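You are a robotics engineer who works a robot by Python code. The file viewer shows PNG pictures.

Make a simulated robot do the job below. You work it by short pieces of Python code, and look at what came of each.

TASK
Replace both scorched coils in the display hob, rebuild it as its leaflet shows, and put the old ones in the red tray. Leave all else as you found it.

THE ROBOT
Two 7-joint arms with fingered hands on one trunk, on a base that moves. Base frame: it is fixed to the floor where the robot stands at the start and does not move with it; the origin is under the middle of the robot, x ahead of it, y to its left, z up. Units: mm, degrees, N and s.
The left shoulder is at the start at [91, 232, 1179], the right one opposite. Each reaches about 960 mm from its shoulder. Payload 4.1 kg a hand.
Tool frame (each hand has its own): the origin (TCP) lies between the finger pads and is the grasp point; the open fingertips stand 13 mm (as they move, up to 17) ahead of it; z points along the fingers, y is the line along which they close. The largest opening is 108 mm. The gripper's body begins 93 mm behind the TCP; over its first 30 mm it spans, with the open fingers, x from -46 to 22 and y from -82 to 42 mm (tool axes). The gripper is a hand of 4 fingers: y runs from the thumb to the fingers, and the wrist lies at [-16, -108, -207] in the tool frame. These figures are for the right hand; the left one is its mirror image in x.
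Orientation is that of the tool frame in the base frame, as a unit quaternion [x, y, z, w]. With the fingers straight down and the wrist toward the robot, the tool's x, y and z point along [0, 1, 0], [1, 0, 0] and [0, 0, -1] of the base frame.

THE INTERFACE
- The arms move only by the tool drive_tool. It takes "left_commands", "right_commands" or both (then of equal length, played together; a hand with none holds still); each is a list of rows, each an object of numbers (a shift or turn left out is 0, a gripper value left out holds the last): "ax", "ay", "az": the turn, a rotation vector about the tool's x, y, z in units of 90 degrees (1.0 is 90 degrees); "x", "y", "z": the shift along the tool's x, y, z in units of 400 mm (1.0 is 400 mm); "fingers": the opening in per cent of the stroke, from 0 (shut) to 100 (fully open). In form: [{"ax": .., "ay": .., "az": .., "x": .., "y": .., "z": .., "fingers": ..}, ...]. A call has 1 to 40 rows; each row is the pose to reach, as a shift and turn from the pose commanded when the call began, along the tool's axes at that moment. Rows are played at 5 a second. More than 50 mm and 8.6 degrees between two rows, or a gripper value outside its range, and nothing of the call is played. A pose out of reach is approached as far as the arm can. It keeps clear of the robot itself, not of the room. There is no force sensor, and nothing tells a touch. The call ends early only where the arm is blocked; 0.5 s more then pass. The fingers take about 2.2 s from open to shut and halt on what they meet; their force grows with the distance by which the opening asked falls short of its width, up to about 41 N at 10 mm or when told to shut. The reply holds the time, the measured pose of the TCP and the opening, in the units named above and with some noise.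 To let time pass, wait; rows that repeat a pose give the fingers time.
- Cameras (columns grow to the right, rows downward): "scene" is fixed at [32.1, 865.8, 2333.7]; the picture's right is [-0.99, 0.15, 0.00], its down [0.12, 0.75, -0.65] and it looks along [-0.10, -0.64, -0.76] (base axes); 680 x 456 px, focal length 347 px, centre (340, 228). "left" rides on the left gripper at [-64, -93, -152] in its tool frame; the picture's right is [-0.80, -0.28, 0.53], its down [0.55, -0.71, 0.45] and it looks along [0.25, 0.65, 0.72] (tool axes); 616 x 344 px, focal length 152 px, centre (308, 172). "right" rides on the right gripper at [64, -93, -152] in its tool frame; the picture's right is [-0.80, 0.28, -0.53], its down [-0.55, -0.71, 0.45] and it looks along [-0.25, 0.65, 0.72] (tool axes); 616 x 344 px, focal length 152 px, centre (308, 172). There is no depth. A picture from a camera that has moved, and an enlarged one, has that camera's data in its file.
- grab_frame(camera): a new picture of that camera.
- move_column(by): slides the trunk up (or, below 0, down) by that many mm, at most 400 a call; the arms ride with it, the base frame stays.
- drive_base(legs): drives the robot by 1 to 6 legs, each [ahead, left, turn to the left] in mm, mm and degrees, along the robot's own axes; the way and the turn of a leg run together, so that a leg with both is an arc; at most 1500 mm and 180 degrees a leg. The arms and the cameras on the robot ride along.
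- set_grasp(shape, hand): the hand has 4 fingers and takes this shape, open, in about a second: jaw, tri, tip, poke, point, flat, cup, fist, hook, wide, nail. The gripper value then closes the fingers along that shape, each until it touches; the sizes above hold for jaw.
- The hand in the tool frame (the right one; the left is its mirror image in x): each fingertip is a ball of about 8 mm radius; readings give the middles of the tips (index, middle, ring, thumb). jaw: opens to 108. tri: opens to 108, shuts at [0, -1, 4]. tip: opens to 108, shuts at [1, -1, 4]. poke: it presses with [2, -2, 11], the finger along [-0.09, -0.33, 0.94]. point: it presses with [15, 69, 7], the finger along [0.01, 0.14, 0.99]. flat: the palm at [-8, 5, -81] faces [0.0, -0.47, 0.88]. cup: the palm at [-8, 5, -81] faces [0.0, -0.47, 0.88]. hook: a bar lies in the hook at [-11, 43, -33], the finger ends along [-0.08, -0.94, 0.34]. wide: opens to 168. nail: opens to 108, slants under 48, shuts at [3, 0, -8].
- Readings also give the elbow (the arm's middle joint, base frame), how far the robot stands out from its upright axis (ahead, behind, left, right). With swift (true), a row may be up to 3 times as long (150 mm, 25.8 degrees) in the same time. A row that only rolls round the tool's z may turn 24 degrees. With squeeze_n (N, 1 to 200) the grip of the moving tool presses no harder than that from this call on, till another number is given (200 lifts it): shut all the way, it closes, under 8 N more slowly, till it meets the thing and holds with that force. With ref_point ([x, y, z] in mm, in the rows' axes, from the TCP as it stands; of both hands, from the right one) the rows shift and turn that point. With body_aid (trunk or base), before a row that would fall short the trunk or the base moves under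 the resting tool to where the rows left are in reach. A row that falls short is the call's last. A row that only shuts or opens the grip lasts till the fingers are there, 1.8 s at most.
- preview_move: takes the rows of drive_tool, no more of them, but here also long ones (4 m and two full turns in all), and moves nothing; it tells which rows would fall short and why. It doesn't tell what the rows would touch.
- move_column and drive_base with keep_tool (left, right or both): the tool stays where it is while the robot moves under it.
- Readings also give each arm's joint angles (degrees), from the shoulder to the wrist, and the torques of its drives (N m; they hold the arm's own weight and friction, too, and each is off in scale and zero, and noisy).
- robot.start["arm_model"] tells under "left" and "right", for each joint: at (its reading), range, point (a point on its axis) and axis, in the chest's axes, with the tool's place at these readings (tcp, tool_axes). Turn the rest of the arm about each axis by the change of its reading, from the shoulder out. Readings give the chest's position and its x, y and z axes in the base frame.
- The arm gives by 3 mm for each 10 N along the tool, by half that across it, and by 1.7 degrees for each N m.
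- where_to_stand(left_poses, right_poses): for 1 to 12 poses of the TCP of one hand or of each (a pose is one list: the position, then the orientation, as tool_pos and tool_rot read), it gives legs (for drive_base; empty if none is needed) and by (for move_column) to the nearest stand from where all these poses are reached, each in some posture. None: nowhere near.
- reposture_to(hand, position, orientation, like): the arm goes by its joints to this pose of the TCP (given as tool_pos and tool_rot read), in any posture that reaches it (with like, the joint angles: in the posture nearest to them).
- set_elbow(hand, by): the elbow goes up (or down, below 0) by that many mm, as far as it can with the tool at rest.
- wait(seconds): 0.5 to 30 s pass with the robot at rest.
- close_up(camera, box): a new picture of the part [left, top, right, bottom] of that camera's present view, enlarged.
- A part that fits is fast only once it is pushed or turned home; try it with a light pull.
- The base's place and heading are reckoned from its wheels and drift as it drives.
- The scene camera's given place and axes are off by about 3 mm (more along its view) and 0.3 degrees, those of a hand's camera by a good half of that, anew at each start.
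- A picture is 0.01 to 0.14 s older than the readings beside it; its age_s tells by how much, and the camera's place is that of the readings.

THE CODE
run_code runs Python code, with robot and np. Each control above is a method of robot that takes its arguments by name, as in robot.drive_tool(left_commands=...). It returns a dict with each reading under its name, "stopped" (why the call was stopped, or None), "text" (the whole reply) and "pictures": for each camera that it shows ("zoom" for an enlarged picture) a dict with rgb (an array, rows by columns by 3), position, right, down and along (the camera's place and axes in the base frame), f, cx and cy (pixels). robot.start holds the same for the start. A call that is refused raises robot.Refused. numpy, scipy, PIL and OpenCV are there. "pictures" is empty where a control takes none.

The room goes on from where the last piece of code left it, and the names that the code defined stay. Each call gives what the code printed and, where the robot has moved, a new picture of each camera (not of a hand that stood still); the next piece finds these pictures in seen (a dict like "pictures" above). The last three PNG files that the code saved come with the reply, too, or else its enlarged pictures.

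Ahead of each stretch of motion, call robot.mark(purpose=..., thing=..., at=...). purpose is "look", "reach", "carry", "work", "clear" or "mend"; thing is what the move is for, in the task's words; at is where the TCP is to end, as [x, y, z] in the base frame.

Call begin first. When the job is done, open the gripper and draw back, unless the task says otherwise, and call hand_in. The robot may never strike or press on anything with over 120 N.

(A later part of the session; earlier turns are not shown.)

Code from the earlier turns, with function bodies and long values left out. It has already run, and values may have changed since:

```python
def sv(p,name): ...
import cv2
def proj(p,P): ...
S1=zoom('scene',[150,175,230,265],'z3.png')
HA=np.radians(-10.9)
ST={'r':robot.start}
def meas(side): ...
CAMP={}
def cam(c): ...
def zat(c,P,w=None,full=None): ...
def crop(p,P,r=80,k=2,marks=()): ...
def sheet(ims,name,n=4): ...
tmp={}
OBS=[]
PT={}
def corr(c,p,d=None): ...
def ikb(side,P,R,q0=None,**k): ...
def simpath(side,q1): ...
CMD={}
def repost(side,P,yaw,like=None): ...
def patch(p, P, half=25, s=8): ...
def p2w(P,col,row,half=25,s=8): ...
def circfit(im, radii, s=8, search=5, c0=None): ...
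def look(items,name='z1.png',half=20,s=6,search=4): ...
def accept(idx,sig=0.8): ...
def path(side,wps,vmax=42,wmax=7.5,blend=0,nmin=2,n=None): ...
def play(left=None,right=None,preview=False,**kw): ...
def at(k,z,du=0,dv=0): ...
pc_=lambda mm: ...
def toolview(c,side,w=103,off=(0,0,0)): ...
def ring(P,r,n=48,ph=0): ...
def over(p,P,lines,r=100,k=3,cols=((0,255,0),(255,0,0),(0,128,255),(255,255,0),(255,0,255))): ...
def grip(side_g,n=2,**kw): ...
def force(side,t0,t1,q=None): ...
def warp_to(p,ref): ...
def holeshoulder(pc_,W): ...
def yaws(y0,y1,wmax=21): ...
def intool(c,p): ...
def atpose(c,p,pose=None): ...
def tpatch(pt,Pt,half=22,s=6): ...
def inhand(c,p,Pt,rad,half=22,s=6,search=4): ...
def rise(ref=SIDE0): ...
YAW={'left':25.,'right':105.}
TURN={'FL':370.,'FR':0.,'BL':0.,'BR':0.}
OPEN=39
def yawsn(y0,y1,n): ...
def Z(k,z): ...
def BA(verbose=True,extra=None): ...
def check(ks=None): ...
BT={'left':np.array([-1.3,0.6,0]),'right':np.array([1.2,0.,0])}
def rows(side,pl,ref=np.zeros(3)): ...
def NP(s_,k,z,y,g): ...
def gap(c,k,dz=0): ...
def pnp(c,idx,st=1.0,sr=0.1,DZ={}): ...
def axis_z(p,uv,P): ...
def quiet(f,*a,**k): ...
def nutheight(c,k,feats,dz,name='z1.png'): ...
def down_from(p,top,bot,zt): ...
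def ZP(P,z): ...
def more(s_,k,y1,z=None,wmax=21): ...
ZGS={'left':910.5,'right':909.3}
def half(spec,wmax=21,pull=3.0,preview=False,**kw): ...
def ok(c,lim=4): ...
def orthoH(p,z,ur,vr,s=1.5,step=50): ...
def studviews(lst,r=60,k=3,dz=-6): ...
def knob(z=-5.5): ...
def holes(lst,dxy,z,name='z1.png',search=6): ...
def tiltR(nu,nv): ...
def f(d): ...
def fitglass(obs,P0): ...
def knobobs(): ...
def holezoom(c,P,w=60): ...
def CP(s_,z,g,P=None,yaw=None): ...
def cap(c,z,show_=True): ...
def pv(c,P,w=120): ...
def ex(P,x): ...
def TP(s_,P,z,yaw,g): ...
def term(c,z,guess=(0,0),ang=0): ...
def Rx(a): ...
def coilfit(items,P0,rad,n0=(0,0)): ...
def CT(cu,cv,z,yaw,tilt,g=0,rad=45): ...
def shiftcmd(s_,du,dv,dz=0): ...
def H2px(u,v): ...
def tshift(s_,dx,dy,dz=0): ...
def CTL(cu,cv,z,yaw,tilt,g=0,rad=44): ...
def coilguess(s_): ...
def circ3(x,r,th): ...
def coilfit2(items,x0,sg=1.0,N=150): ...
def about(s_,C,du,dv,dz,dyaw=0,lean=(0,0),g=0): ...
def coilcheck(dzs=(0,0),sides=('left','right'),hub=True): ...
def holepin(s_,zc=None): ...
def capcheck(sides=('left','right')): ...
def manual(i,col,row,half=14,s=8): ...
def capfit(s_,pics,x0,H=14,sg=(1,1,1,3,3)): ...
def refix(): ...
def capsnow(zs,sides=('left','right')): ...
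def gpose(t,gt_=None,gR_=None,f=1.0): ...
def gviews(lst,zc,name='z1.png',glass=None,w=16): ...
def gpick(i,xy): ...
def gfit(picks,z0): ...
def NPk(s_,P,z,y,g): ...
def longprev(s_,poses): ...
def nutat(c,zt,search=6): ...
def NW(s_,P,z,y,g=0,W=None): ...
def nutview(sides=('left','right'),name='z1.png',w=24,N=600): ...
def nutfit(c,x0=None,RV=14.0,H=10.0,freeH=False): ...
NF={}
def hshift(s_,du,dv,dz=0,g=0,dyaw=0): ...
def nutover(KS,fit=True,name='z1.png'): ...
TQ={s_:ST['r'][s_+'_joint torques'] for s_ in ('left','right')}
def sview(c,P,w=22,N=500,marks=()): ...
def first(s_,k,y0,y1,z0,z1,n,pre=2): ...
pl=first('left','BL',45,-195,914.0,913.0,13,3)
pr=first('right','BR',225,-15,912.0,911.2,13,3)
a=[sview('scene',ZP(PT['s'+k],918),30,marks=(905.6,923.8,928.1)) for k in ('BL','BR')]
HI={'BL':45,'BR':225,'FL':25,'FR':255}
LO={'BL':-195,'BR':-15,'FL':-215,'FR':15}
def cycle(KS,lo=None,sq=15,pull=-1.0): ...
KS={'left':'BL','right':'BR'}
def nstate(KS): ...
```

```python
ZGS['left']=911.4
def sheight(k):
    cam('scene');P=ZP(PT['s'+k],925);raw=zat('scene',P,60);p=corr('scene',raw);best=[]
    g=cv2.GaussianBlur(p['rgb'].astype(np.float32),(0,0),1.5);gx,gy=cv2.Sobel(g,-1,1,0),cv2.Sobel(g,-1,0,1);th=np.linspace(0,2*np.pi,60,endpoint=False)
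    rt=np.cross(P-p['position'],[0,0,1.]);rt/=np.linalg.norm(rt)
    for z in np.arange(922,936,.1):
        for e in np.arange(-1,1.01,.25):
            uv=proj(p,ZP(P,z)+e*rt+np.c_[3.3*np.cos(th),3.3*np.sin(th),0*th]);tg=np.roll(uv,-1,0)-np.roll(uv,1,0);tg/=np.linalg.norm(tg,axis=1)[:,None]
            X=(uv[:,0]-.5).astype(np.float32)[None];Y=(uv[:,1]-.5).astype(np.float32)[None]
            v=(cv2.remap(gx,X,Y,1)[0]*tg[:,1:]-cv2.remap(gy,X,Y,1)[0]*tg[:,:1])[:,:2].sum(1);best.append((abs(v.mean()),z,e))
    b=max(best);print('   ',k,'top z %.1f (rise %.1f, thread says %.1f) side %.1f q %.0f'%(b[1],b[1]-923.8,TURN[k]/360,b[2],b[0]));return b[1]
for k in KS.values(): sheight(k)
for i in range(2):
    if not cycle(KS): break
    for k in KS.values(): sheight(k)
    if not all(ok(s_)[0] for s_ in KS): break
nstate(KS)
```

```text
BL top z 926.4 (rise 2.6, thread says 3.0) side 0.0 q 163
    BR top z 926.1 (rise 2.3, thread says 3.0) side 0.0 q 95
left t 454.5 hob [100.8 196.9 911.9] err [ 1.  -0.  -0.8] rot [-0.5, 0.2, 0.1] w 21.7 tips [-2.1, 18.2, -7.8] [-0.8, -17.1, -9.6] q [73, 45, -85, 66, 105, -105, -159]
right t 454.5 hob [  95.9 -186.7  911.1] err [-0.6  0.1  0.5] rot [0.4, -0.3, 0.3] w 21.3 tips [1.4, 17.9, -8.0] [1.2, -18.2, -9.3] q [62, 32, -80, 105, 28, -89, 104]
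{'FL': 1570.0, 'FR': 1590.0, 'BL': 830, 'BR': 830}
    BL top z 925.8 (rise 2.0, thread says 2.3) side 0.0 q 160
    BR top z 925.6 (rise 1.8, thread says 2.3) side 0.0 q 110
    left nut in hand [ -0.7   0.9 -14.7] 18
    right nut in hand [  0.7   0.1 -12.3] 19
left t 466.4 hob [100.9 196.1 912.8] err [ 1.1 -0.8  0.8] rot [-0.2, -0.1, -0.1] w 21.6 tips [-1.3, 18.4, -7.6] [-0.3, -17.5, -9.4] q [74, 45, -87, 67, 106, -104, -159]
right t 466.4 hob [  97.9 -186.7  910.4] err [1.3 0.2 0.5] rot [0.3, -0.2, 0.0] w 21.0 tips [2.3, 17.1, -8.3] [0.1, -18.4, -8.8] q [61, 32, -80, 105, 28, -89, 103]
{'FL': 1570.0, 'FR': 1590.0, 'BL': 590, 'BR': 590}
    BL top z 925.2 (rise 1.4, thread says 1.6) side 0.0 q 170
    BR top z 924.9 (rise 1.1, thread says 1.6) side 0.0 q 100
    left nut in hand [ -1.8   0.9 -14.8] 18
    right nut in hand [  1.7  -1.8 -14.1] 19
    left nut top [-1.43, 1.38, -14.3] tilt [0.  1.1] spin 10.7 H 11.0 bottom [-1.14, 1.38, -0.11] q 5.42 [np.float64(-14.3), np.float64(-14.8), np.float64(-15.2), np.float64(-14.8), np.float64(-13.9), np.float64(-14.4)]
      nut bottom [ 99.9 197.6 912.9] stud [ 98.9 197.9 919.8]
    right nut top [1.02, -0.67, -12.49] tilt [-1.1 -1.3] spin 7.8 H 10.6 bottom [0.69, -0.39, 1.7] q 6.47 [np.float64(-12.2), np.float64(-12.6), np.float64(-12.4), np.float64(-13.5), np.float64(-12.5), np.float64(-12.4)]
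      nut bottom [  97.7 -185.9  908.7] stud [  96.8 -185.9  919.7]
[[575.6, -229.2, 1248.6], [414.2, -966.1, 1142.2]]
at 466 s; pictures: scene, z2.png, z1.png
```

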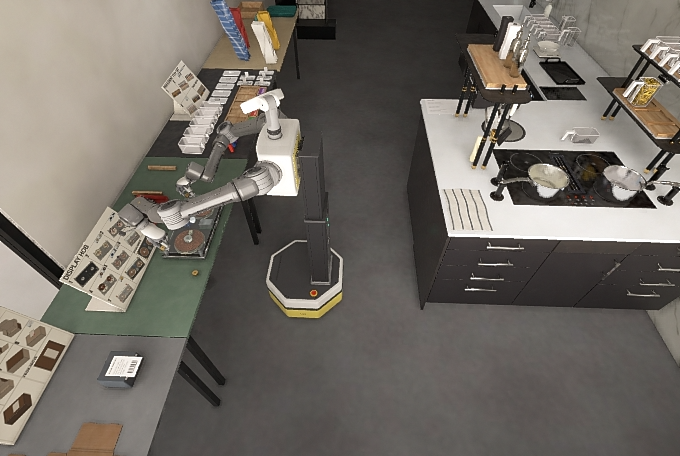

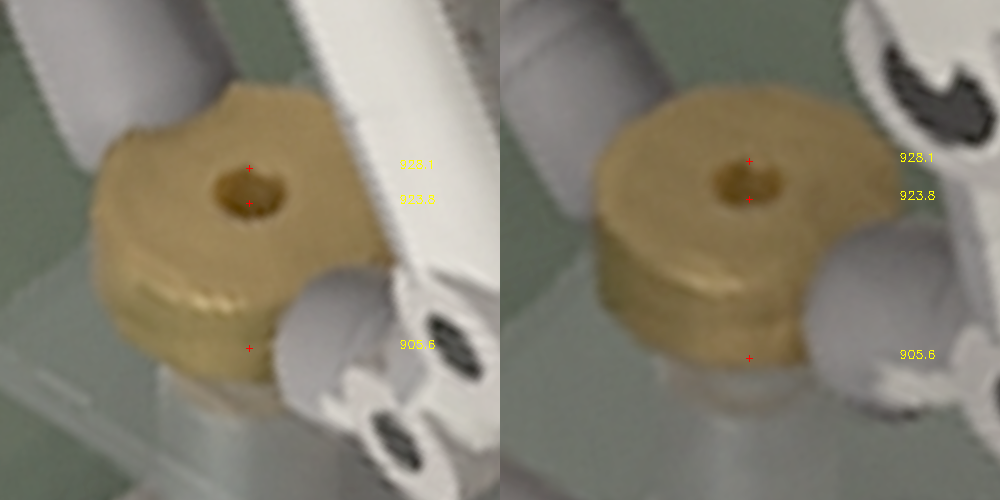

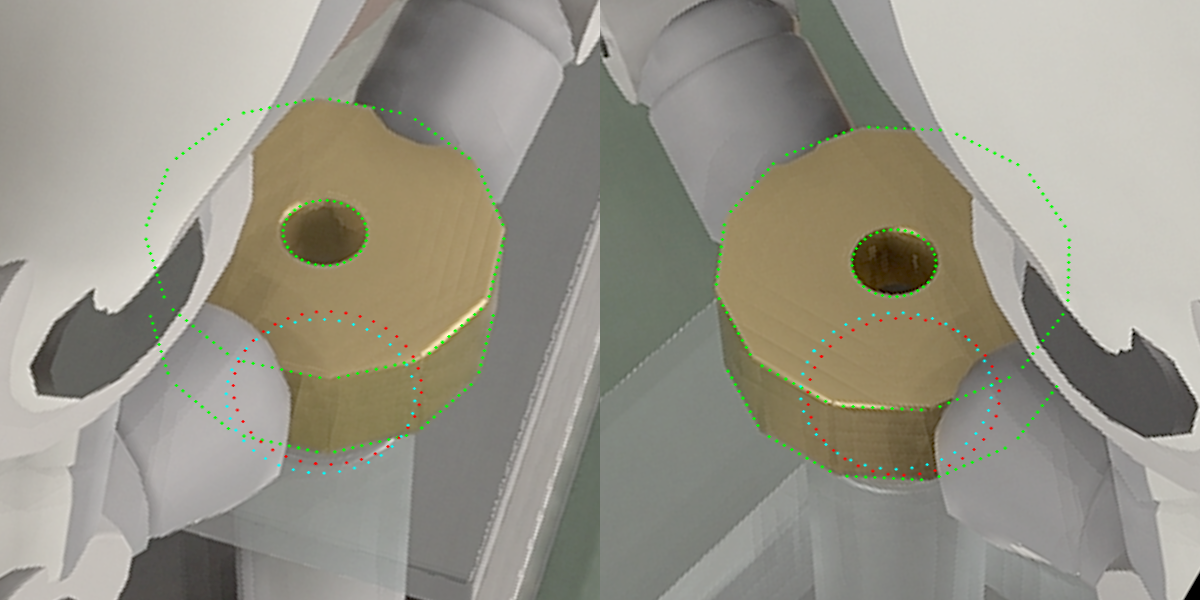

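```python
def allpics():
    out=[]
    def rec(nm,o,d=0):
        if isinstance(o,dict):
            if 'rgb' in o and 'position' in o and 'f' in o:
                if np.linalg.norm(np.array(o['position'])-[32,866,2334])<30: out.append((nm,o))
            elif d<3:
                for k,v in list(o.items()): rec(f'{nm}[{k}]',v,d+1)
        elif isinstance(o,(list,tuple)) and d<3:
            for i,v in enumerate(o[:300]): rec(f'{nm}[{i}]',v,d+1)
    for k,v in list(globals().items()):
        if not k.startswith('_'): rec(k,v)
    return out
seenid=set()
for nm,p in allpics():
    if id(p['rgb']) in seenid: continue
    seenid.add(id(p['rgb']))
    if p['f']>900: print(nm,round(p['f']),[k for k in ('BL','BR','FL','FR') if (lambda q:0<q[0]<680 and 0<q[1]<456)(proj(p,PT[k]))])
print([(o[0],o[1]) if isinstance(o[1],str) else (o[0],) for o in OBS][:30])
```

```text
S1 1760 ['BL', 'BR', 'FL', 'FR']
p 2090 ['BL', 'BR', 'FL']
S3 2112 ['BR', 'FR']
d 1267 ['BL', 'BR', 'FL']
tmp[('scene', 'FL')][0] 2083 ['BL', 'FL']
tmp[('scene', 'BL')][0] 2084 ['BL', 'FL']
tmp[('scene', 'FR')][0] 2084 ['BR', 'FR']
tmp[('scene', 'BR')][0] 2084 ['BR', 'FR']
Sx 1267 ['BL', 'BR', 'FL']
p1 2083 ['BL', 'FL']
Sb 1864 ['BR', 'FR']
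GS 1760 ['BL', 'BR', 'FL', 'FR']
SFR 2084 ['BR', 'FR']
SR 1817 ['BR', 'FR']
Sc 2090 ['BR']
obs[3][0] 2779 ['BR']
GV[4][2] 2084 ['BR', 'FR']
GV[5][2] 2084 ['BR', 'FR']
Traceback (most recent call last):
  File "code169", line 19, in <module>
    print([(o[0],o[1]) if isinstance(o[1],str) else (o[0],) for o in OBS][:30])
                                     ~^^^
KeyError: 1
at 466 s; pictures: none, as the robot has not moved
```

```python
def sh_(k,raw):
    P=ZP(PT['s'+k],925);p=corr('scene',raw);best=[]
    g=cv2.GaussianBlur(p['rgb'].astype(np.float32),(0,0),1.5*p['f']/3900 if False else 1.0);gx,gy=cv2.Sobel(g,-1,1,0),cv2.Sobel(g,-1,0,1);th=np.linspace(0,2*np.pi,60,endpoint=False)
    rt=np.cross(P-p['position'],[0,0,1.]);rt/=np.linalg.norm(rt)
    for z in np.arange(921,931,.05):
        for e in np.arange(-.75,.76,.25):
            uv=proj(p,ZP(P,z)+e*rt+np.c_[3.3*np.cos(th),3.3*np.sin(th),0*th]);tg=np.roll(uv,-1,0)-np.roll(uv,1,0);tg/=np.linalg.norm(tg,axis=1)[:,None]
            X=(uv[:,0]-.5).astype(np.float32)[None];Y=(uv[:,1]-.5).astype(np.float32)[None]
            v=(cv2.remap(gx,X,Y,1)[0]*tg[:,1:]-cv2.remap(gy,X,Y,1)[0]*tg[:,:1])[:,:2].sum(1);best.append((abs(v.mean()),z,e))
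    return max(best)
HOME={}
for k in ('BL','BR','FL','FR'):
    k2={'BL':'FL','FL':'BL','BR':'FR','FR':'BR'}[k]
    v=[sh_(k,raw) for raw in (tmp[('scene',k)][0],tmp[('scene',k2)][0],S1)];HOME[k]=np.mean([b[1] for b in v[:2]]);print(k,np.round(v,2).tolist())
def sheight(k):
    cam('scene');v=[sh_(k,zat('scene',PT[k]+[0,d_,0])) for d_ in (0,7)];z=np.mean([b[1] for b in v])
    print('   ',k,'above home %.2f (thread count %.2f)'%(z-HOME[k],TURN[k]/360),np.round(v,2).tolist());return z-HOME[k]
for k in KS.values(): sheight(k)
sv({'rgb':cv2.resize(np.hstack([crop(corr('scene',tmp[('scene',k)][0]),PT[k],30,3) for k in ('BL','BR','FL','FR')]),None,fx=1.5,fy=1.5)},'z1.png')
```

```text
BL [[364.33, 923.65, 0.25], [363.12, 923.5, 0.0], [15.05, 921.0, 0.25]]
BR [[347.48, 923.9, 0.0], [332.5, 923.85, 0.0], [347.42, 923.85, 0.0]]
FL [[429.16, 923.85, 0.5], [382.09, 923.75, 0.25], [415.72, 923.75, 0.25]]
FR [[369.93, 923.9, 0.0], [384.68, 923.95, 0.0], [378.82, 923.95, -0.25]]
    BL above home 1.40 (thread count 1.64) [[208.92, 925.05, 0.25], [204.21, 924.9, 0.25]]
    BR above home 1.37 (thread count 1.64) [[154.58, 925.35, 0.0], [115.76, 925.15, -0.25]]
at 466 s; pictures: z1.png
```

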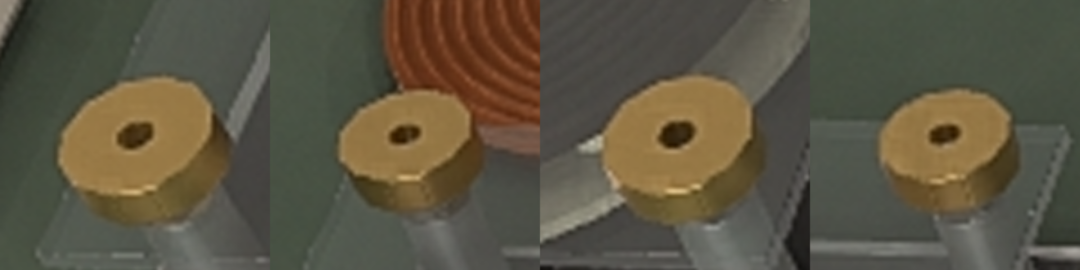

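```python
ZGS['left']=912.5;ZGS['right']=909.8
TURN['BL']=TURN['BR']=520
cycle(KS,pull=-0.5)
for k in KS.values(): sheight(k)
print([ST['r'][s_+'_joint torques'][-1] for s_ in KS])
good=all([ok(s_)[0] for s_ in KS])
if good:
    cycle(KS,lo={'BL':45-180,'BR':225-180},pull=-0.3,sq=25)
    for k in KS.values(): sheight(k)
    print([ST['r'][s_+'_joint torques'][-1] for s_ in KS])
nstate(KS)
```

```text
left t 478.1 hob [100.8 196.3 912.7] err [ 1.  -0.6 -0.1] rot [-0.7, -0.3, 0.1] w 21.8 tips [-2.1, 17.8, -8.1] [-0.6, -17.2, -9.9] q [73, 45, -84, 66, 104, -105, -159]
right t 478.1 hob [  98.3 -187.5  911. ] err [ 1.8 -0.6  0.9] rot [0.2, -0.3, 0.2] w 21.4 tips [2.6, 16.8, -7.4] [0.3, -18.7, -9.6] q [62, 32, -81, 105, 28, -88, 104]
{'FL': 1570.0, 'FR': 1590.0, 'BL': 280, 'BR': 280}
    BL above home 0.75 (thread count 0.78) [[186.21, 924.2, 0.0], [244.02, 924.45, 0.25]]
    BR above home 0.75 (thread count 0.78) [[104.03, 924.6, 0.0], [157.21, 924.65, 0.0]]
[-0.45, -0.04]
    left nut in hand [ -0.8   1.8 -12.7] 19
    right nut in hand [  1.   -1.8 -13.2] 19
left t 489.4 hob [ 97.7 203.6 910.8] err [-3.2  5.8 -1.7] rot [0.0, 0.1, 0.1] w 18.2 tips [-4.6, 16.5, -7.4] [-0.9, -15.8, -9.7] q [69, 52, -77, 61, 124, -90, -116]
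right t 489.4 hob [  92.9 -182.2  910.5] err [-4.7  4.3  0.7] rot [0.0, 0.0, 0.4] w 19.9 tips [3.0, 14.9, -9.0] [1.0, -18.5, -11.1] q [72, 45, -94, 105, 42, -37, 53]
{'FL': 1570.0, 'FR': 1590.0, 'BL': 100, 'BR': 100}
    BL above home 0.32 (thread count 0.28) [[223.15, 923.9, 0.25], [229.82, 923.9, 0.0]]
    BR above home 0.32 (thread count 0.28) [[255.86, 924.2, 0.0], [215.47, 924.2, 0.0]]
[-0.84, -0.58]
    left nut top [1.98, 5.11, -8.78] tilt [-5.5 -0.3] spin 12.8 H 10.2 bottom [1.92, 6.48, 5.36] q 0.82 [np.float64(-12.0), np.float64(-13.3), np.float64(-11.0), np.float64(-11.6), np.float64(-8.8), np.float64(-11.7)]
      nut bottom [ 94.4 197.7 905.4] stud [ 98.9 197.9 919.8]
    right nut top [-1.23, 1.4, -9.29] tilt [-3.6 -3.5] spin -4.4 H 11.0 bottom [-2.1, 2.3, 4.85] q 0.98 [np.float64(-14.1), np.float64(-9.5), np.float64(-9.3), np.float64(-11.4), np.float64(-12.8), np.float64(-9.9)]
      nut bottom [  96.  -182.1  905.6] stud [  96.8 -185.9  919.7]
[[558.8, -172.5, 1243.0], [402.8, -1027.2, 1229.2]]
at 489 s; pictures: scene, right, left, z2.png, z1.png
```

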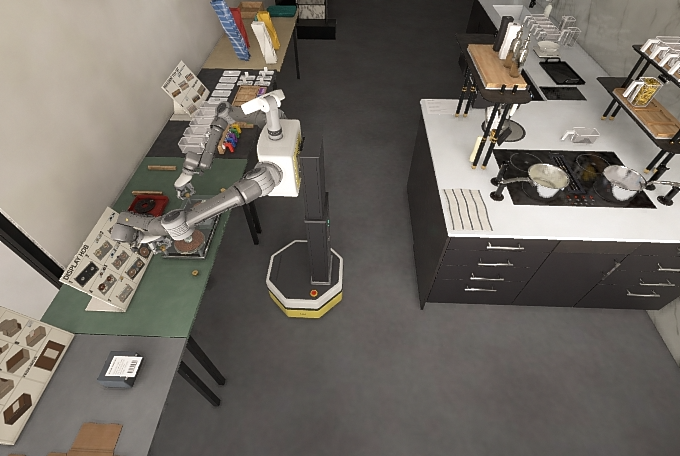

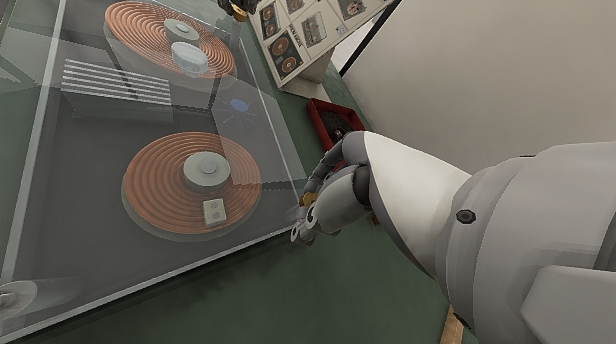

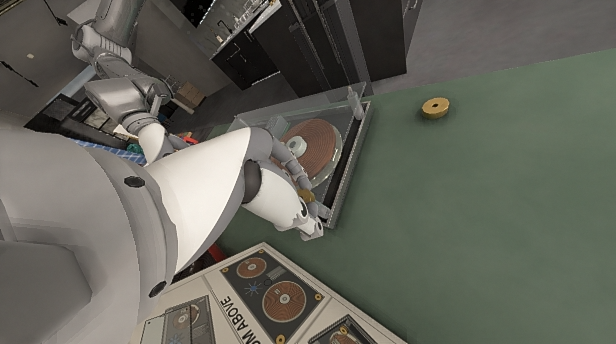

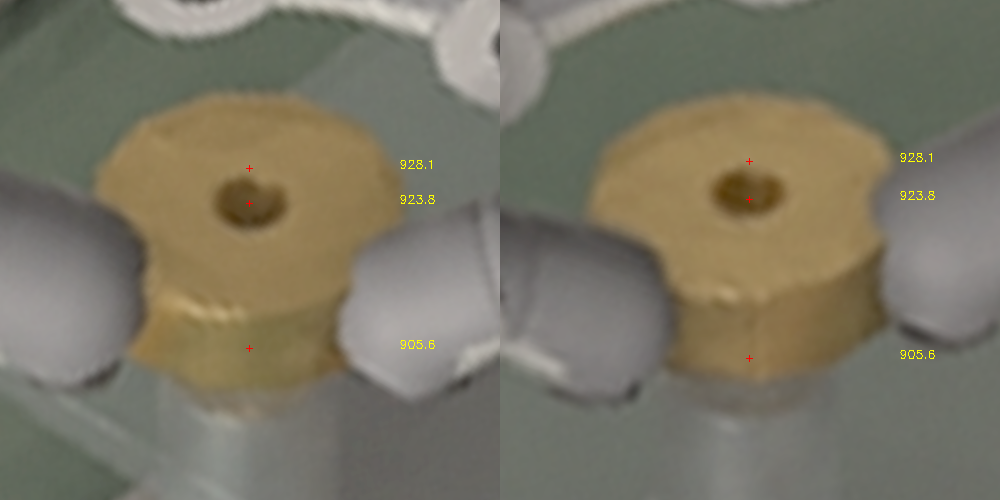

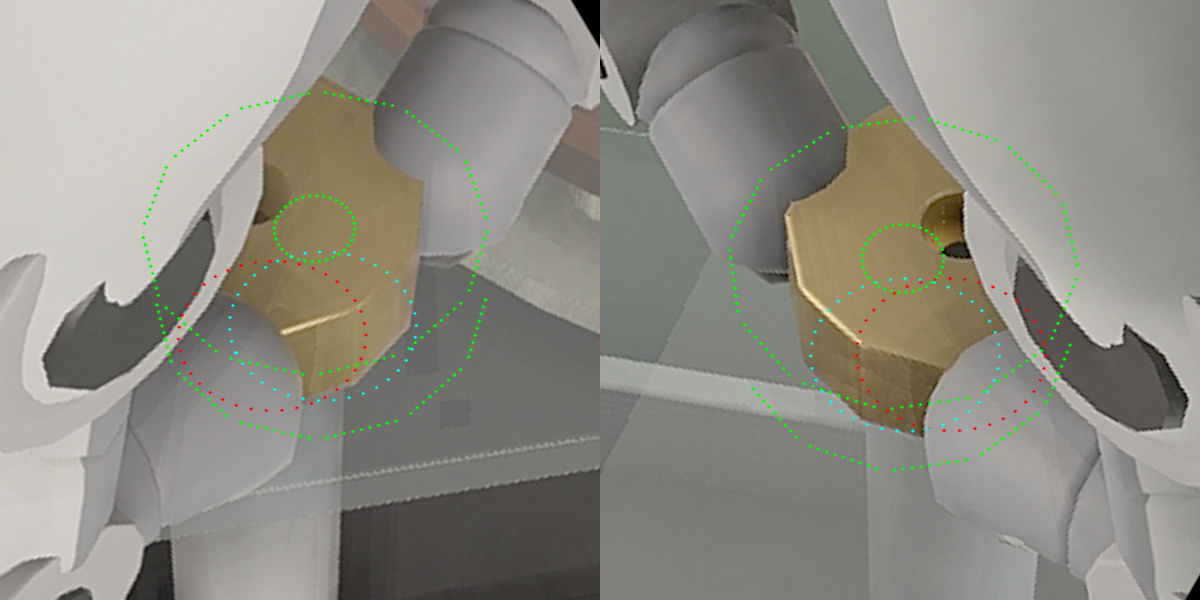

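```python
play(**{s_:[(CMD[s_][0],CMD[s_][1],g) for g in (0,OPEN,OPEN,OPEN)] for s_ in KS})
print([ST['r'][s_+'_joint torques'][-1] for s_ in KS])
for k in KS.values(): sheight(k)
def sv2(raw,P,w=20,N=400):
    p=corr('scene',raw);d=np.linalg.norm(P-p['position']);al=(P-p['position'])/d
    rt=np.cross(al,[0,0,1.]);rt/=np.linalg.norm(rt);dn=np.cross(al,rt);f=N/2*d/w
    X,Y=np.meshgrid(np.arange(N)+.5,np.arange(N)+.5);Q=p['position']+d*(al+((X-N/2)/f)[...,None]*rt+((Y-N/2)/f)[...,None]*dn)
    uv=proj(p,Q).astype(np.float32);return cv2.remap(p['rgb'],uv[...,0]-.5,uv[...,1]-.5,cv2.INTER_CUBIC)
def goldprof(im):
    f=im.astype(np.float32);g=((f[...,0]-f[...,2])/(f.sum(-1)+20))[:,170:230].mean(1);top=g[85:125].mean();out=g[15:35].mean()
    i=35+np.argmax(g[35:]>(top+out)/2);return i-1+((top+out)/2-g[i-1])/(g[i]-g[i-1])
def compare(ks):
    cam('scene');ims=[]
    for k in ks:
        P=PT[k]-[0,0,3];a=sv2(tmp[('scene',k)][0],P);b=sv2(zat('scene',PT[k]),P);al=P-CAMP['scene']['position'];c_=np.linalg.norm(al[:2])/np.linalg.norm(al)
        print(k,'back rim higher than as found by %.2f mm'%((goldprof(a)-goldprof(b))/10/c_));ims+=[a,b,np.hstack([a[:,:200],b[:,200:]])]
    sheet(ims,'z2.png',3)
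compare(['BL','BR'])
NF['left']=(np.array([-1.3,1,-13.,0,0,0,10]),np.array([0,0,1.]));NF['right']=(np.array([1,0,-13.,0,0,0,10]),np.array([0,0,1.]))
for s_ in KS: NF[s_]=(np.r_[ok(s_)[2],0,0,0,10],np.array([0,0,1.]))
nutover(KS)
```

```text
left t 492.1 hob [102.3 195.7 911.9] err [ 1.4 -2.2 -0.6] rot [-0.1, 0.1, 0.1] w 41.9 tips [0.7, 29.3, -7.0] [1.3, -29.9, -9.1] q [69, 52, -77, 61, 125, -90, -116]
right t 492.1 hob [  99.7 -186.7  909.7] err [ 2.  -0.2 -0.1] rot [-0.0, -0.1, -0.2] w 43.4 tips [-0.3, 29.2, -8.6] [-1.4, -29.1, -9.6] q [72, 45, -94, 105, 42, -37, 53]
[-0.11, -0.04]
    BL above home 0.20 (thread count 0.28) [[165.62, 923.75, 0.25], [214.79, 923.8, 0.0]]
    BR above home 0.22 (thread count 0.28) [[233.24, 924.2, 0.0], [209.59, 924.0, 0.0]]
BL back rim higher than as found by -0.62 mm
BR back rim higher than as found by -0.56 mm
    left nut in hand [ -3.   -0.  -14.1] 19
    right nut in hand [  1.8  -1.9 -13.8] 21
    left nut top [-2.13, 1.67, -11.57] tilt [-0.6 -1.2] spin 6.8 H 10.5 bottom [-2.43, 1.82, 2.63] q 6.78 [np.float64(-11.6), np.float64(-11.5), np.float64(-10.3), np.float64(-11.5), np.float64(-10.3), np.float64(-11.6)]
      nut bottom [ 99.3 196.1 909.3] stud [ 98.9 197.9 919.8]
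    right nut top [1.76, -1.91, -14.02] tilt [ 0.2 -0.3] spin 14.8 H 10.5 bottom [1.68, -1.97, 0.18] q 8.26 [np.float64(-14.0), np.float64(-14.1), np.float64(-14.0), np.float64(-14.0), np.float64(-14.0), np.float64(-13.5)]
      nut bottom [  97.1 -186.9  909.5] stud [  96.8 -185.9  919.7]
at 492 s; pictures: scene, right, left, z2.png, z1.png
```

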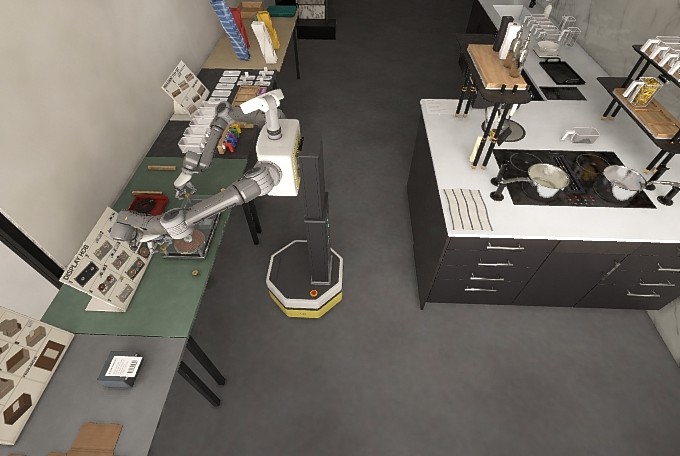

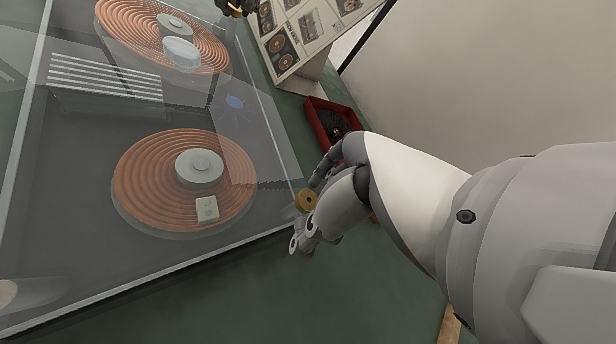

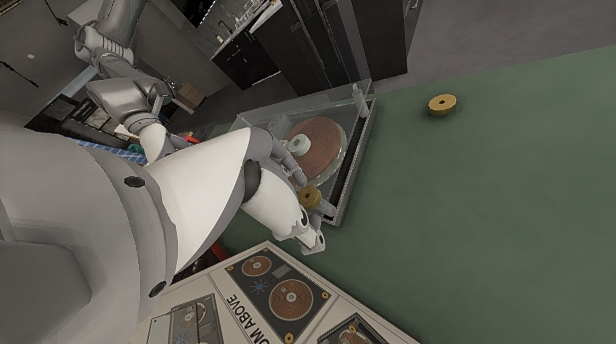

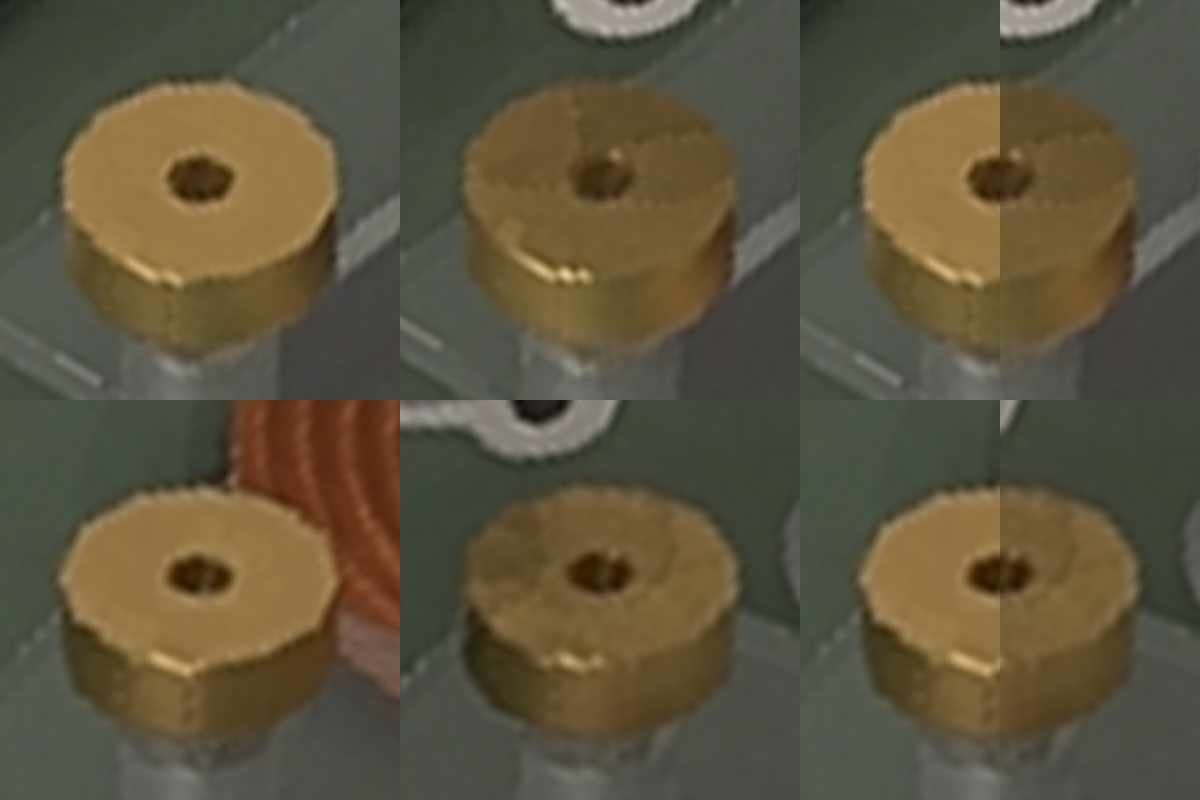

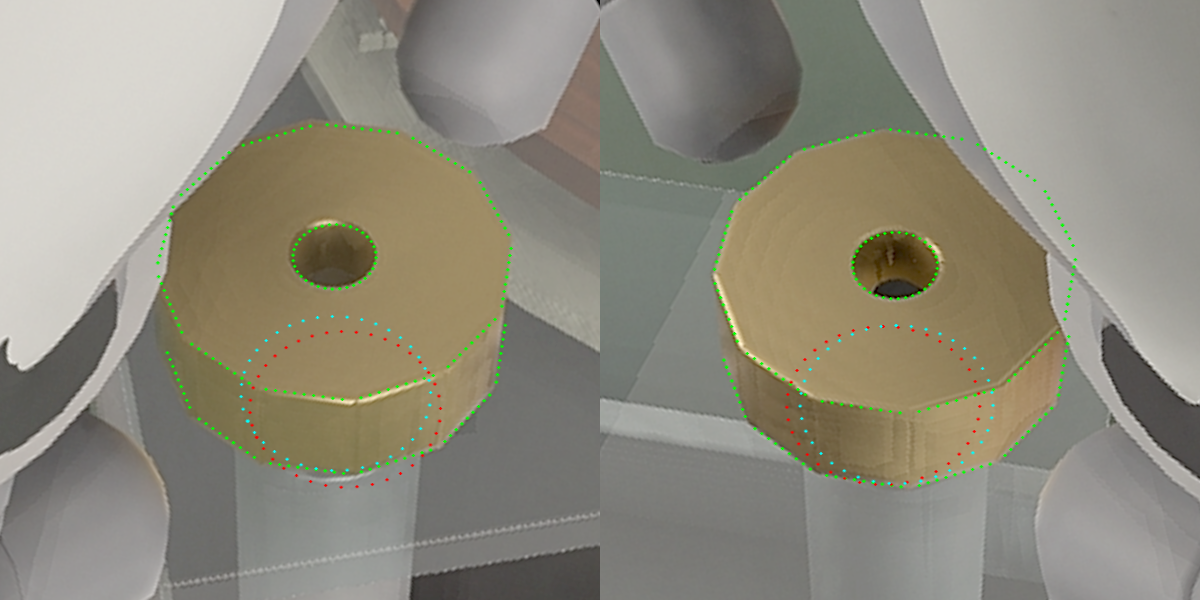

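```python
TURN['BL']=TURN['BR']=80;ZGS['left']=912.3;ZGS['right']=910.3
quiet(half,{'left':('BL','back',-81.8),'right':('BR','back',120)})
def spinof(KS,name='z1.png'):
    out={}
    nutview(tuple(KS),name);ims=[]
    for c,k in KS.items():
        W=quiet(ok,c)[2];x,n,im=quiet(nutfit,c,x0=W,H=10.3);NF[c]=(x,n);ims.append(im);P,R=meas(c)
        yw=np.degrees(np.arctan2(R[1,1],R[0,1])-HA);out[c]=(yw-x[5])%30
        print('   ',k,'in hand',x[:3].round(1),'spin %.1f'%x[5],'flats at %.1f'%out[c],'wrist torque',ST['r'][c+'_joint torques'][-1])
    sheet(ims,name,2);return out
spinof(KS)
```

```text
BL in hand [ -0.3  -2.3 -11.2] spin -2.1 flats at 10.3 wrist torque -0.27
    BR in hand [  1.8  -1.2 -11.7] spin -0.0 flats at 0.3 wrist torque -0.03
at 495 s; pictures: scene, right, left, z1.png
```

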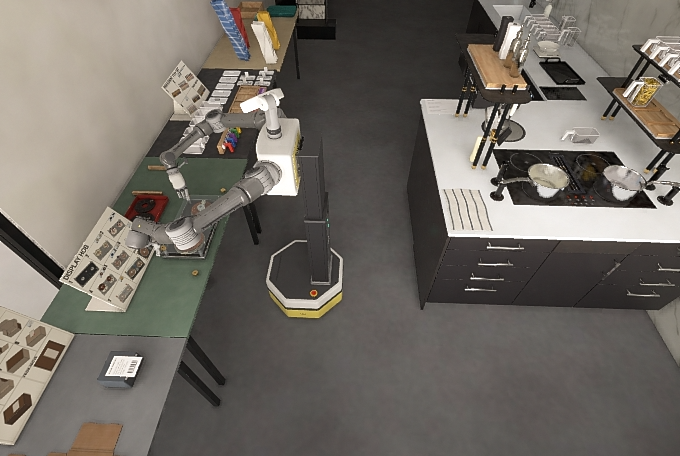

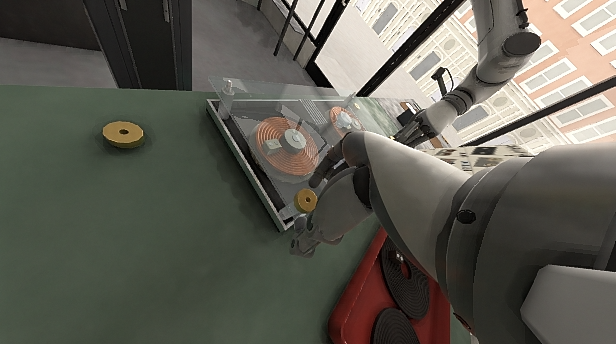

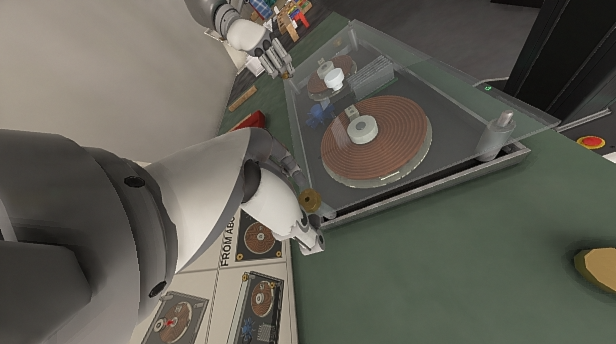

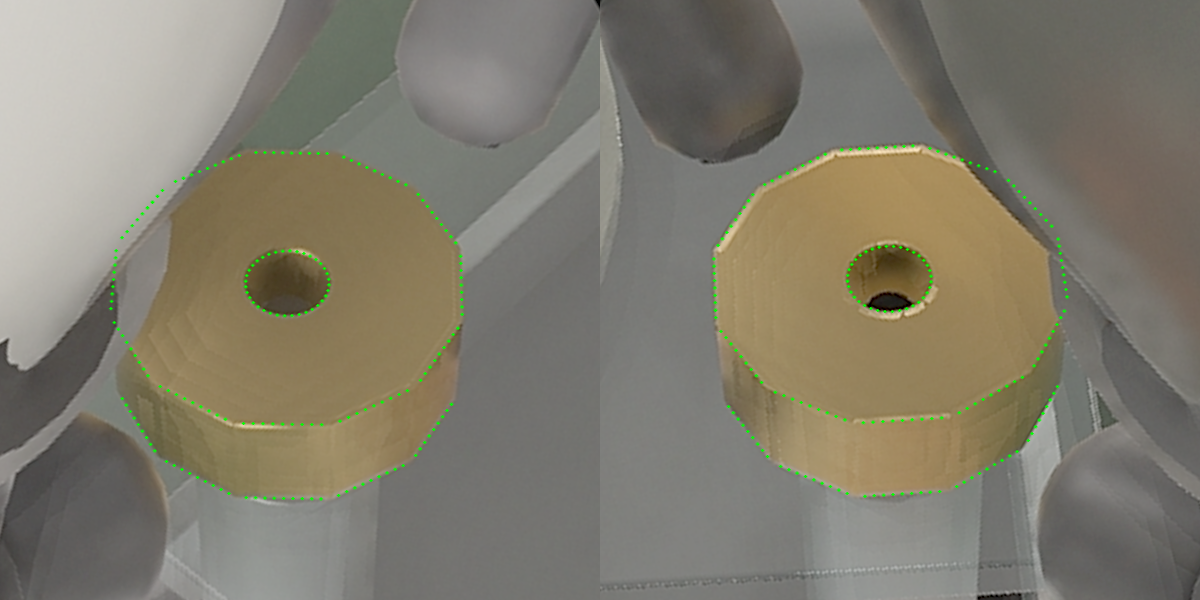

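```python
half({'left':('BL','turn',YAW['left']-20),'right':('BR','turn',YAW['right']-20)},pull=0,wmax=8,squeeze_n=25)
spinof(KS)
```

```text
left t 498.2 hob [102.6 195.6 911.4] err [ 1.6 -3.  -1.1] rot [-0.3, 0.1, 0.2] w 20.5 tips [-4.9, 17.6, -8.4] [-0.1, -19.1, -9.1] q [65, 62, -76, 74, 129, -68, -89]
right t 498.2 hob [  98.3 -184.8  909.6] err [ 0.3  0.6 -0.9] rot [-0.0, 0.1, -0.2] w 21.3 tips [2.3, 15.5, -8.3] [-0.4, -18.3, -9.1] q [76, 38, -85, 84, 116, -48, -56]
{'FL': 1570.0, 'FR': 1590.0, 'BL': 60.0, 'BR': 60}
    BL in hand [ -2.7  -1.3 -13.8] spin 5.8 flats at 12.6 wrist torque -0.13
    BR in hand [  0.5  -1.6 -13.7] spin 11.9 flats at 27.9 wrist torque -0.14
at 498 s; pictures: scene, right, left, z1.png
```

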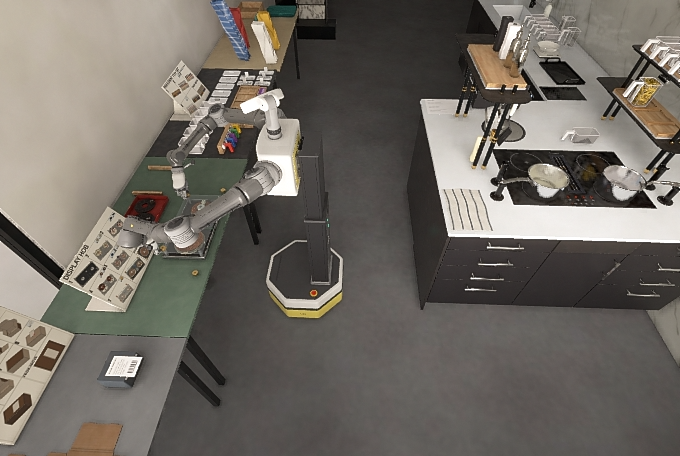

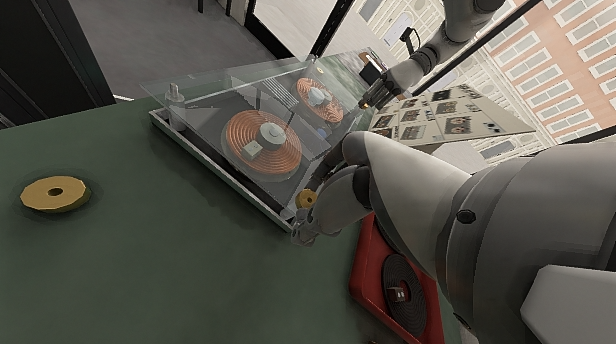

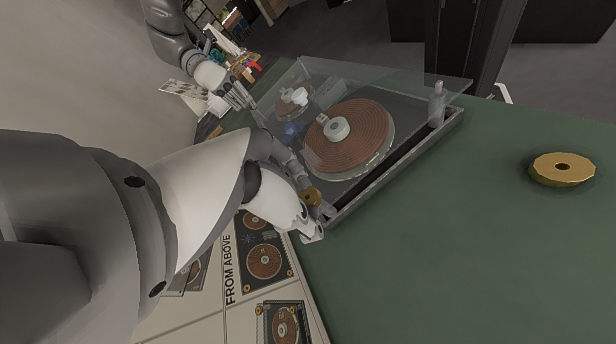

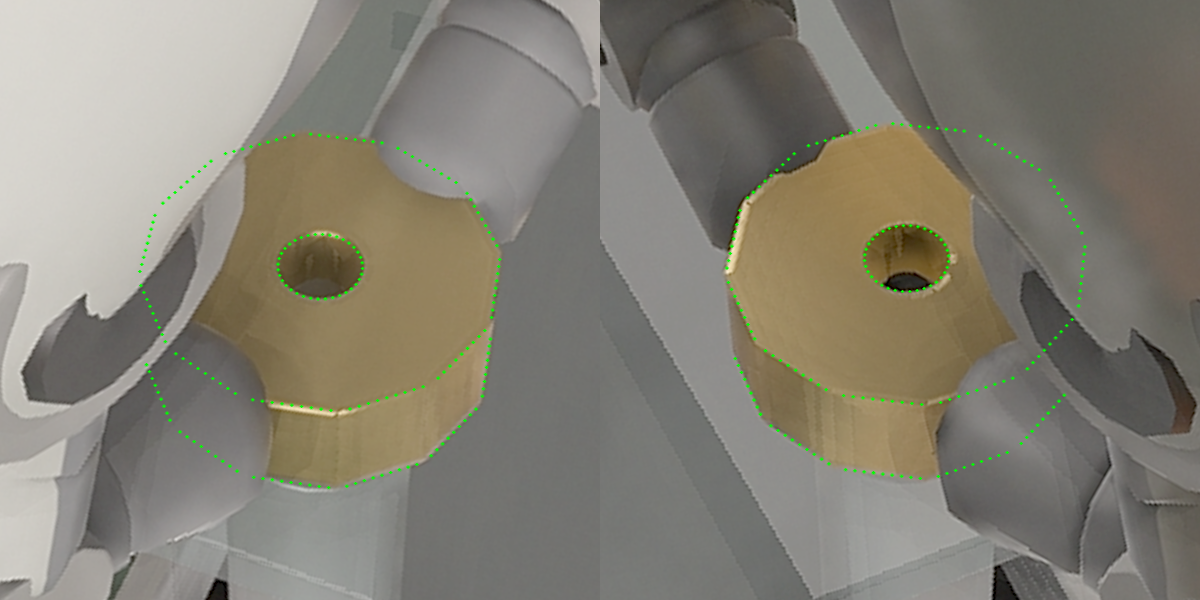

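```python
def more2(KS,d,wmax=8,dz=0.0,**kw):
    pl={}
    for s_,k in KS.items():
        n=int(np.ceil(abs(d)/wmax+1));z=CMD[s_][0][2]
        pl[s_]=[NP(s_,k,z+(d/360+dz)*(i+1)/n,y,0) for i,y in enumerate(yawsn(YAW[s_],YAW[s_]+d,n))]
    r=play(**pl,**kw)
    for s_,k in KS.items(): YAW[s_]+=d;TURN[k]+=d
    return r
more2(KS,-20);spinof(KS)
```

```text
left t 499.5 hob [101.9 197.  911.5] err [ 0.9 -1.1 -0.9] rot [-0.3, 0.3, 0.2] w 19.4 tips [-1.3, 17.5, -7.9] [-0.4, -19.6, -8.6] q [67, 55, -77, 65, 127, -82, -106]
right t 499.5 hob [  98.3 -185.3  909.9] err [ 0.3  0.6 -0.5] rot [-0.1, 0.2, 0.3] w 21.3 tips [1.8, 16.9, -8.3] [0.2, -18.7, -9.0] q [82, 42, -98, 95, 104, -27, -24]
    BL in hand [ -1.4  -0.1 -12.3] spin 3.2 flats at 25.2 wrist torque -0.24
    BR in hand [  0.1  -1.2 -12.8] spin 11.7 flats at 8.6 wrist torque -0.16
at 499 s; pictures: scene, right, left, z1.png
```

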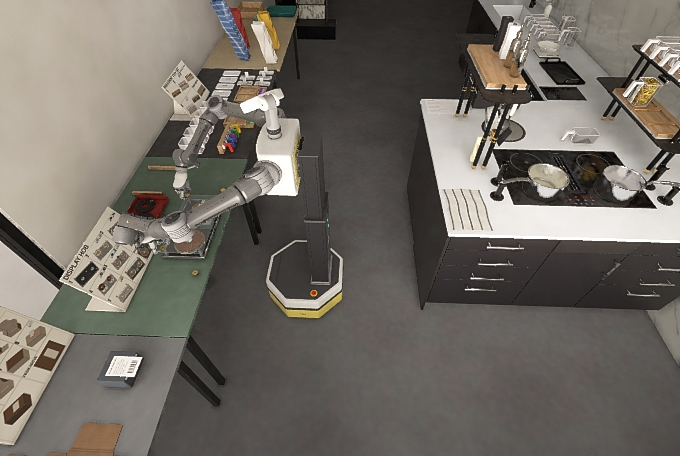

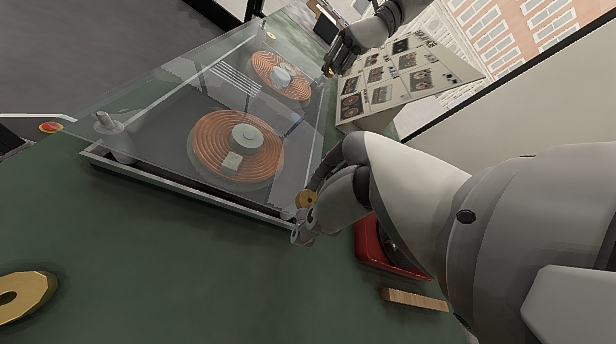

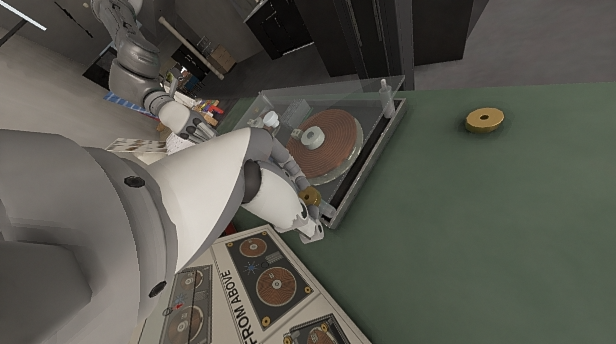

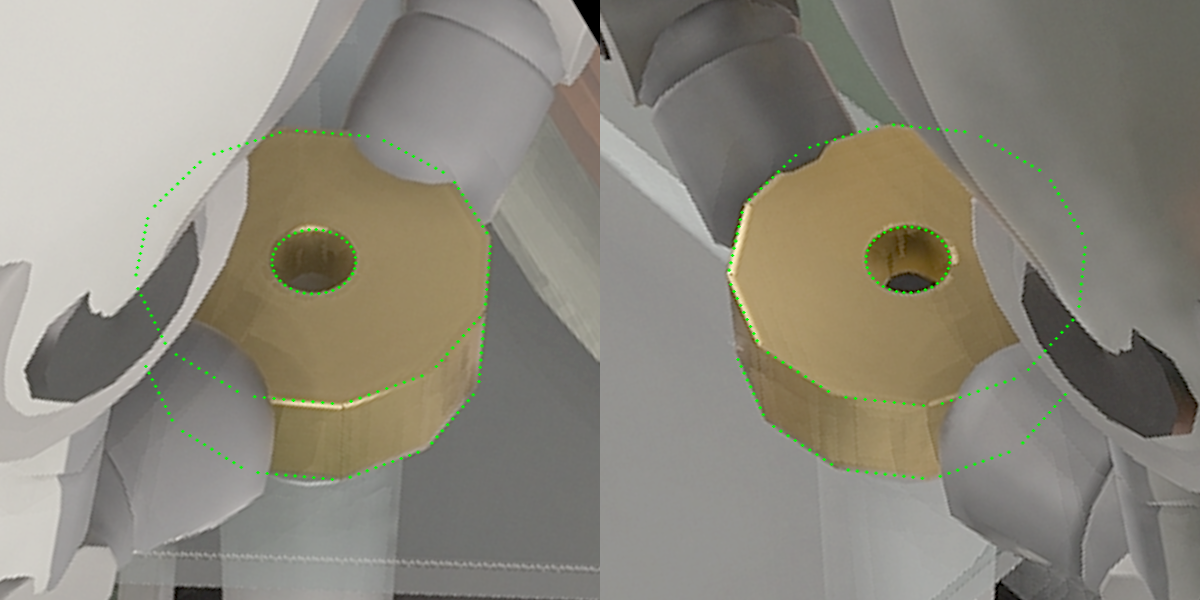

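```python
def drag(s_):
    t=ST['r'][s_+'_fingertips'];return t[0][0]-t[3][0]
def tighten(KS,step=24,lim=4.0,maxn=6):
    act=dict(KS);d0={s_:(-0.8 if s_=='left' else 1.2) for s_ in KS}
    for i in range(maxn):
        act={s_:k for s_,k in act.items() if YAW[s_]-step>=LO[k]-1}
        if not act: break
        more2(act,-step,wmax=10);spinof(act)
        print('    drag',{s_:round(drag(s_)-d0[s_],1) for s_ in act},YAW)
        act={s_:k for s_,k in act.items() if drag(s_)-d0[s_]<lim and np.hypot(*(NF[s_][0][:2]-BT[s_][:2]))<3.5}
tighten(KS,maxn=3)
for k in KS.values(): sheight(k)
```

```text
left t 501.0 hob [101.7 196.5 911.5] err [ 0.9 -1.1 -0.8] rot [0.1, 0.2, -0.0] w 19.4 tips [-1.3, 17.5, -7.9] [-1.4, -18.3, -9.1] q [69, 49, -77, 59, 121, -96, -124]
right t 501.0 hob [  99.7 -187.2  909.8] err [ 1.9 -0.9 -0.5] rot [-0.0, -0.1, -0.1] w 20.5 tips [4.8, 18.0, -8.4] [1.3, -18.7, -8.7] q [78, 45, -101, 103, 52, -26, 40]
    BL in hand [ -1.7  -0.  -12.6] spin 3.4 flats at 0.8 wrist torque -0.33
    BR in hand [  1.8  -1.1 -13.2] spin 9.6 flats at 16.2 wrist torque -0.01
    drag {'left': 0.9, 'right': 2.3} {'left': -145.8, 'right': 56}
left t 502.3 hob [100.6 195.7 912. ] err [ 0.2 -1.5 -0.3] rot [-0.5, 0.3, 0.3] w 19.5 tips [-1.3, 17.5, -7.9] [-1.4, -18.3, -9.1] q [72, 45, -81, 59, 114, -103, -142]
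right t 502.3 hob [  98.5 -185.8  911.1] err [1.1 0.9 0.8] rot [0.3, 0.1, -0.2] w 20.6 tips [2.2, 16.8, -7.3] [-0.3, -18.6, -8.1] q [69, 44, -91, 107, 34, -48, 68]
    BL in hand [ -1.7   0.6 -12.1] spin 4.0 flats at 6.5 wrist torque -0.33
    BR in hand [  0.5  -1.6 -12.8] spin 14.6 flats at 17.3 wrist torque 0.04
    drag {'left': 0.9, 'right': 1.3} {'left': -169.8, 'right': 32}
left t 503.6 hob [100.5 195.5 912.2] err [ 0.7 -1.4 -0. ] rot [0.0, 0.3, 0.2] w 19.2 tips [-1.7, 17.6, -7.1] [-0.9, -16.3, -8.9] q [73, 44, -85, 66, 105, -105, -158]
right t 503.6 hob [  98.3 -187.1  910.2] err [ 1.4 -0.2 -0. ] rot [-0.0, -0.3, -0.0] w 20.6 tips [4.7, 16.5, -8.1] [0.3, -19.7, -10.3] q [66, 39, -88, 108, 28, -69, 90]
    BL in hand [ -2.1   0.5 -13.2] spin 2.5 flats at 13.9 wrist torque -0.38
    BR in hand [  1.2  -1.4 -12.9] spin 9.2 flats at 28.8 wrist torque 0.12
    drag {'left': 0.0, 'right': 3.2} {'left': -193.8, 'right': 8}
    BL above home -0.12 (thread count -0.09) [[237.64, 923.45, 0.0], [280.98, 923.45, 0.0]]
    BR above home -0.07 (thread count -0.09) [[174.58, 923.85, 0.0], [153.44, 923.75, 0.0]]
at 504 s; pictures: scene, right, left, z1.png
```

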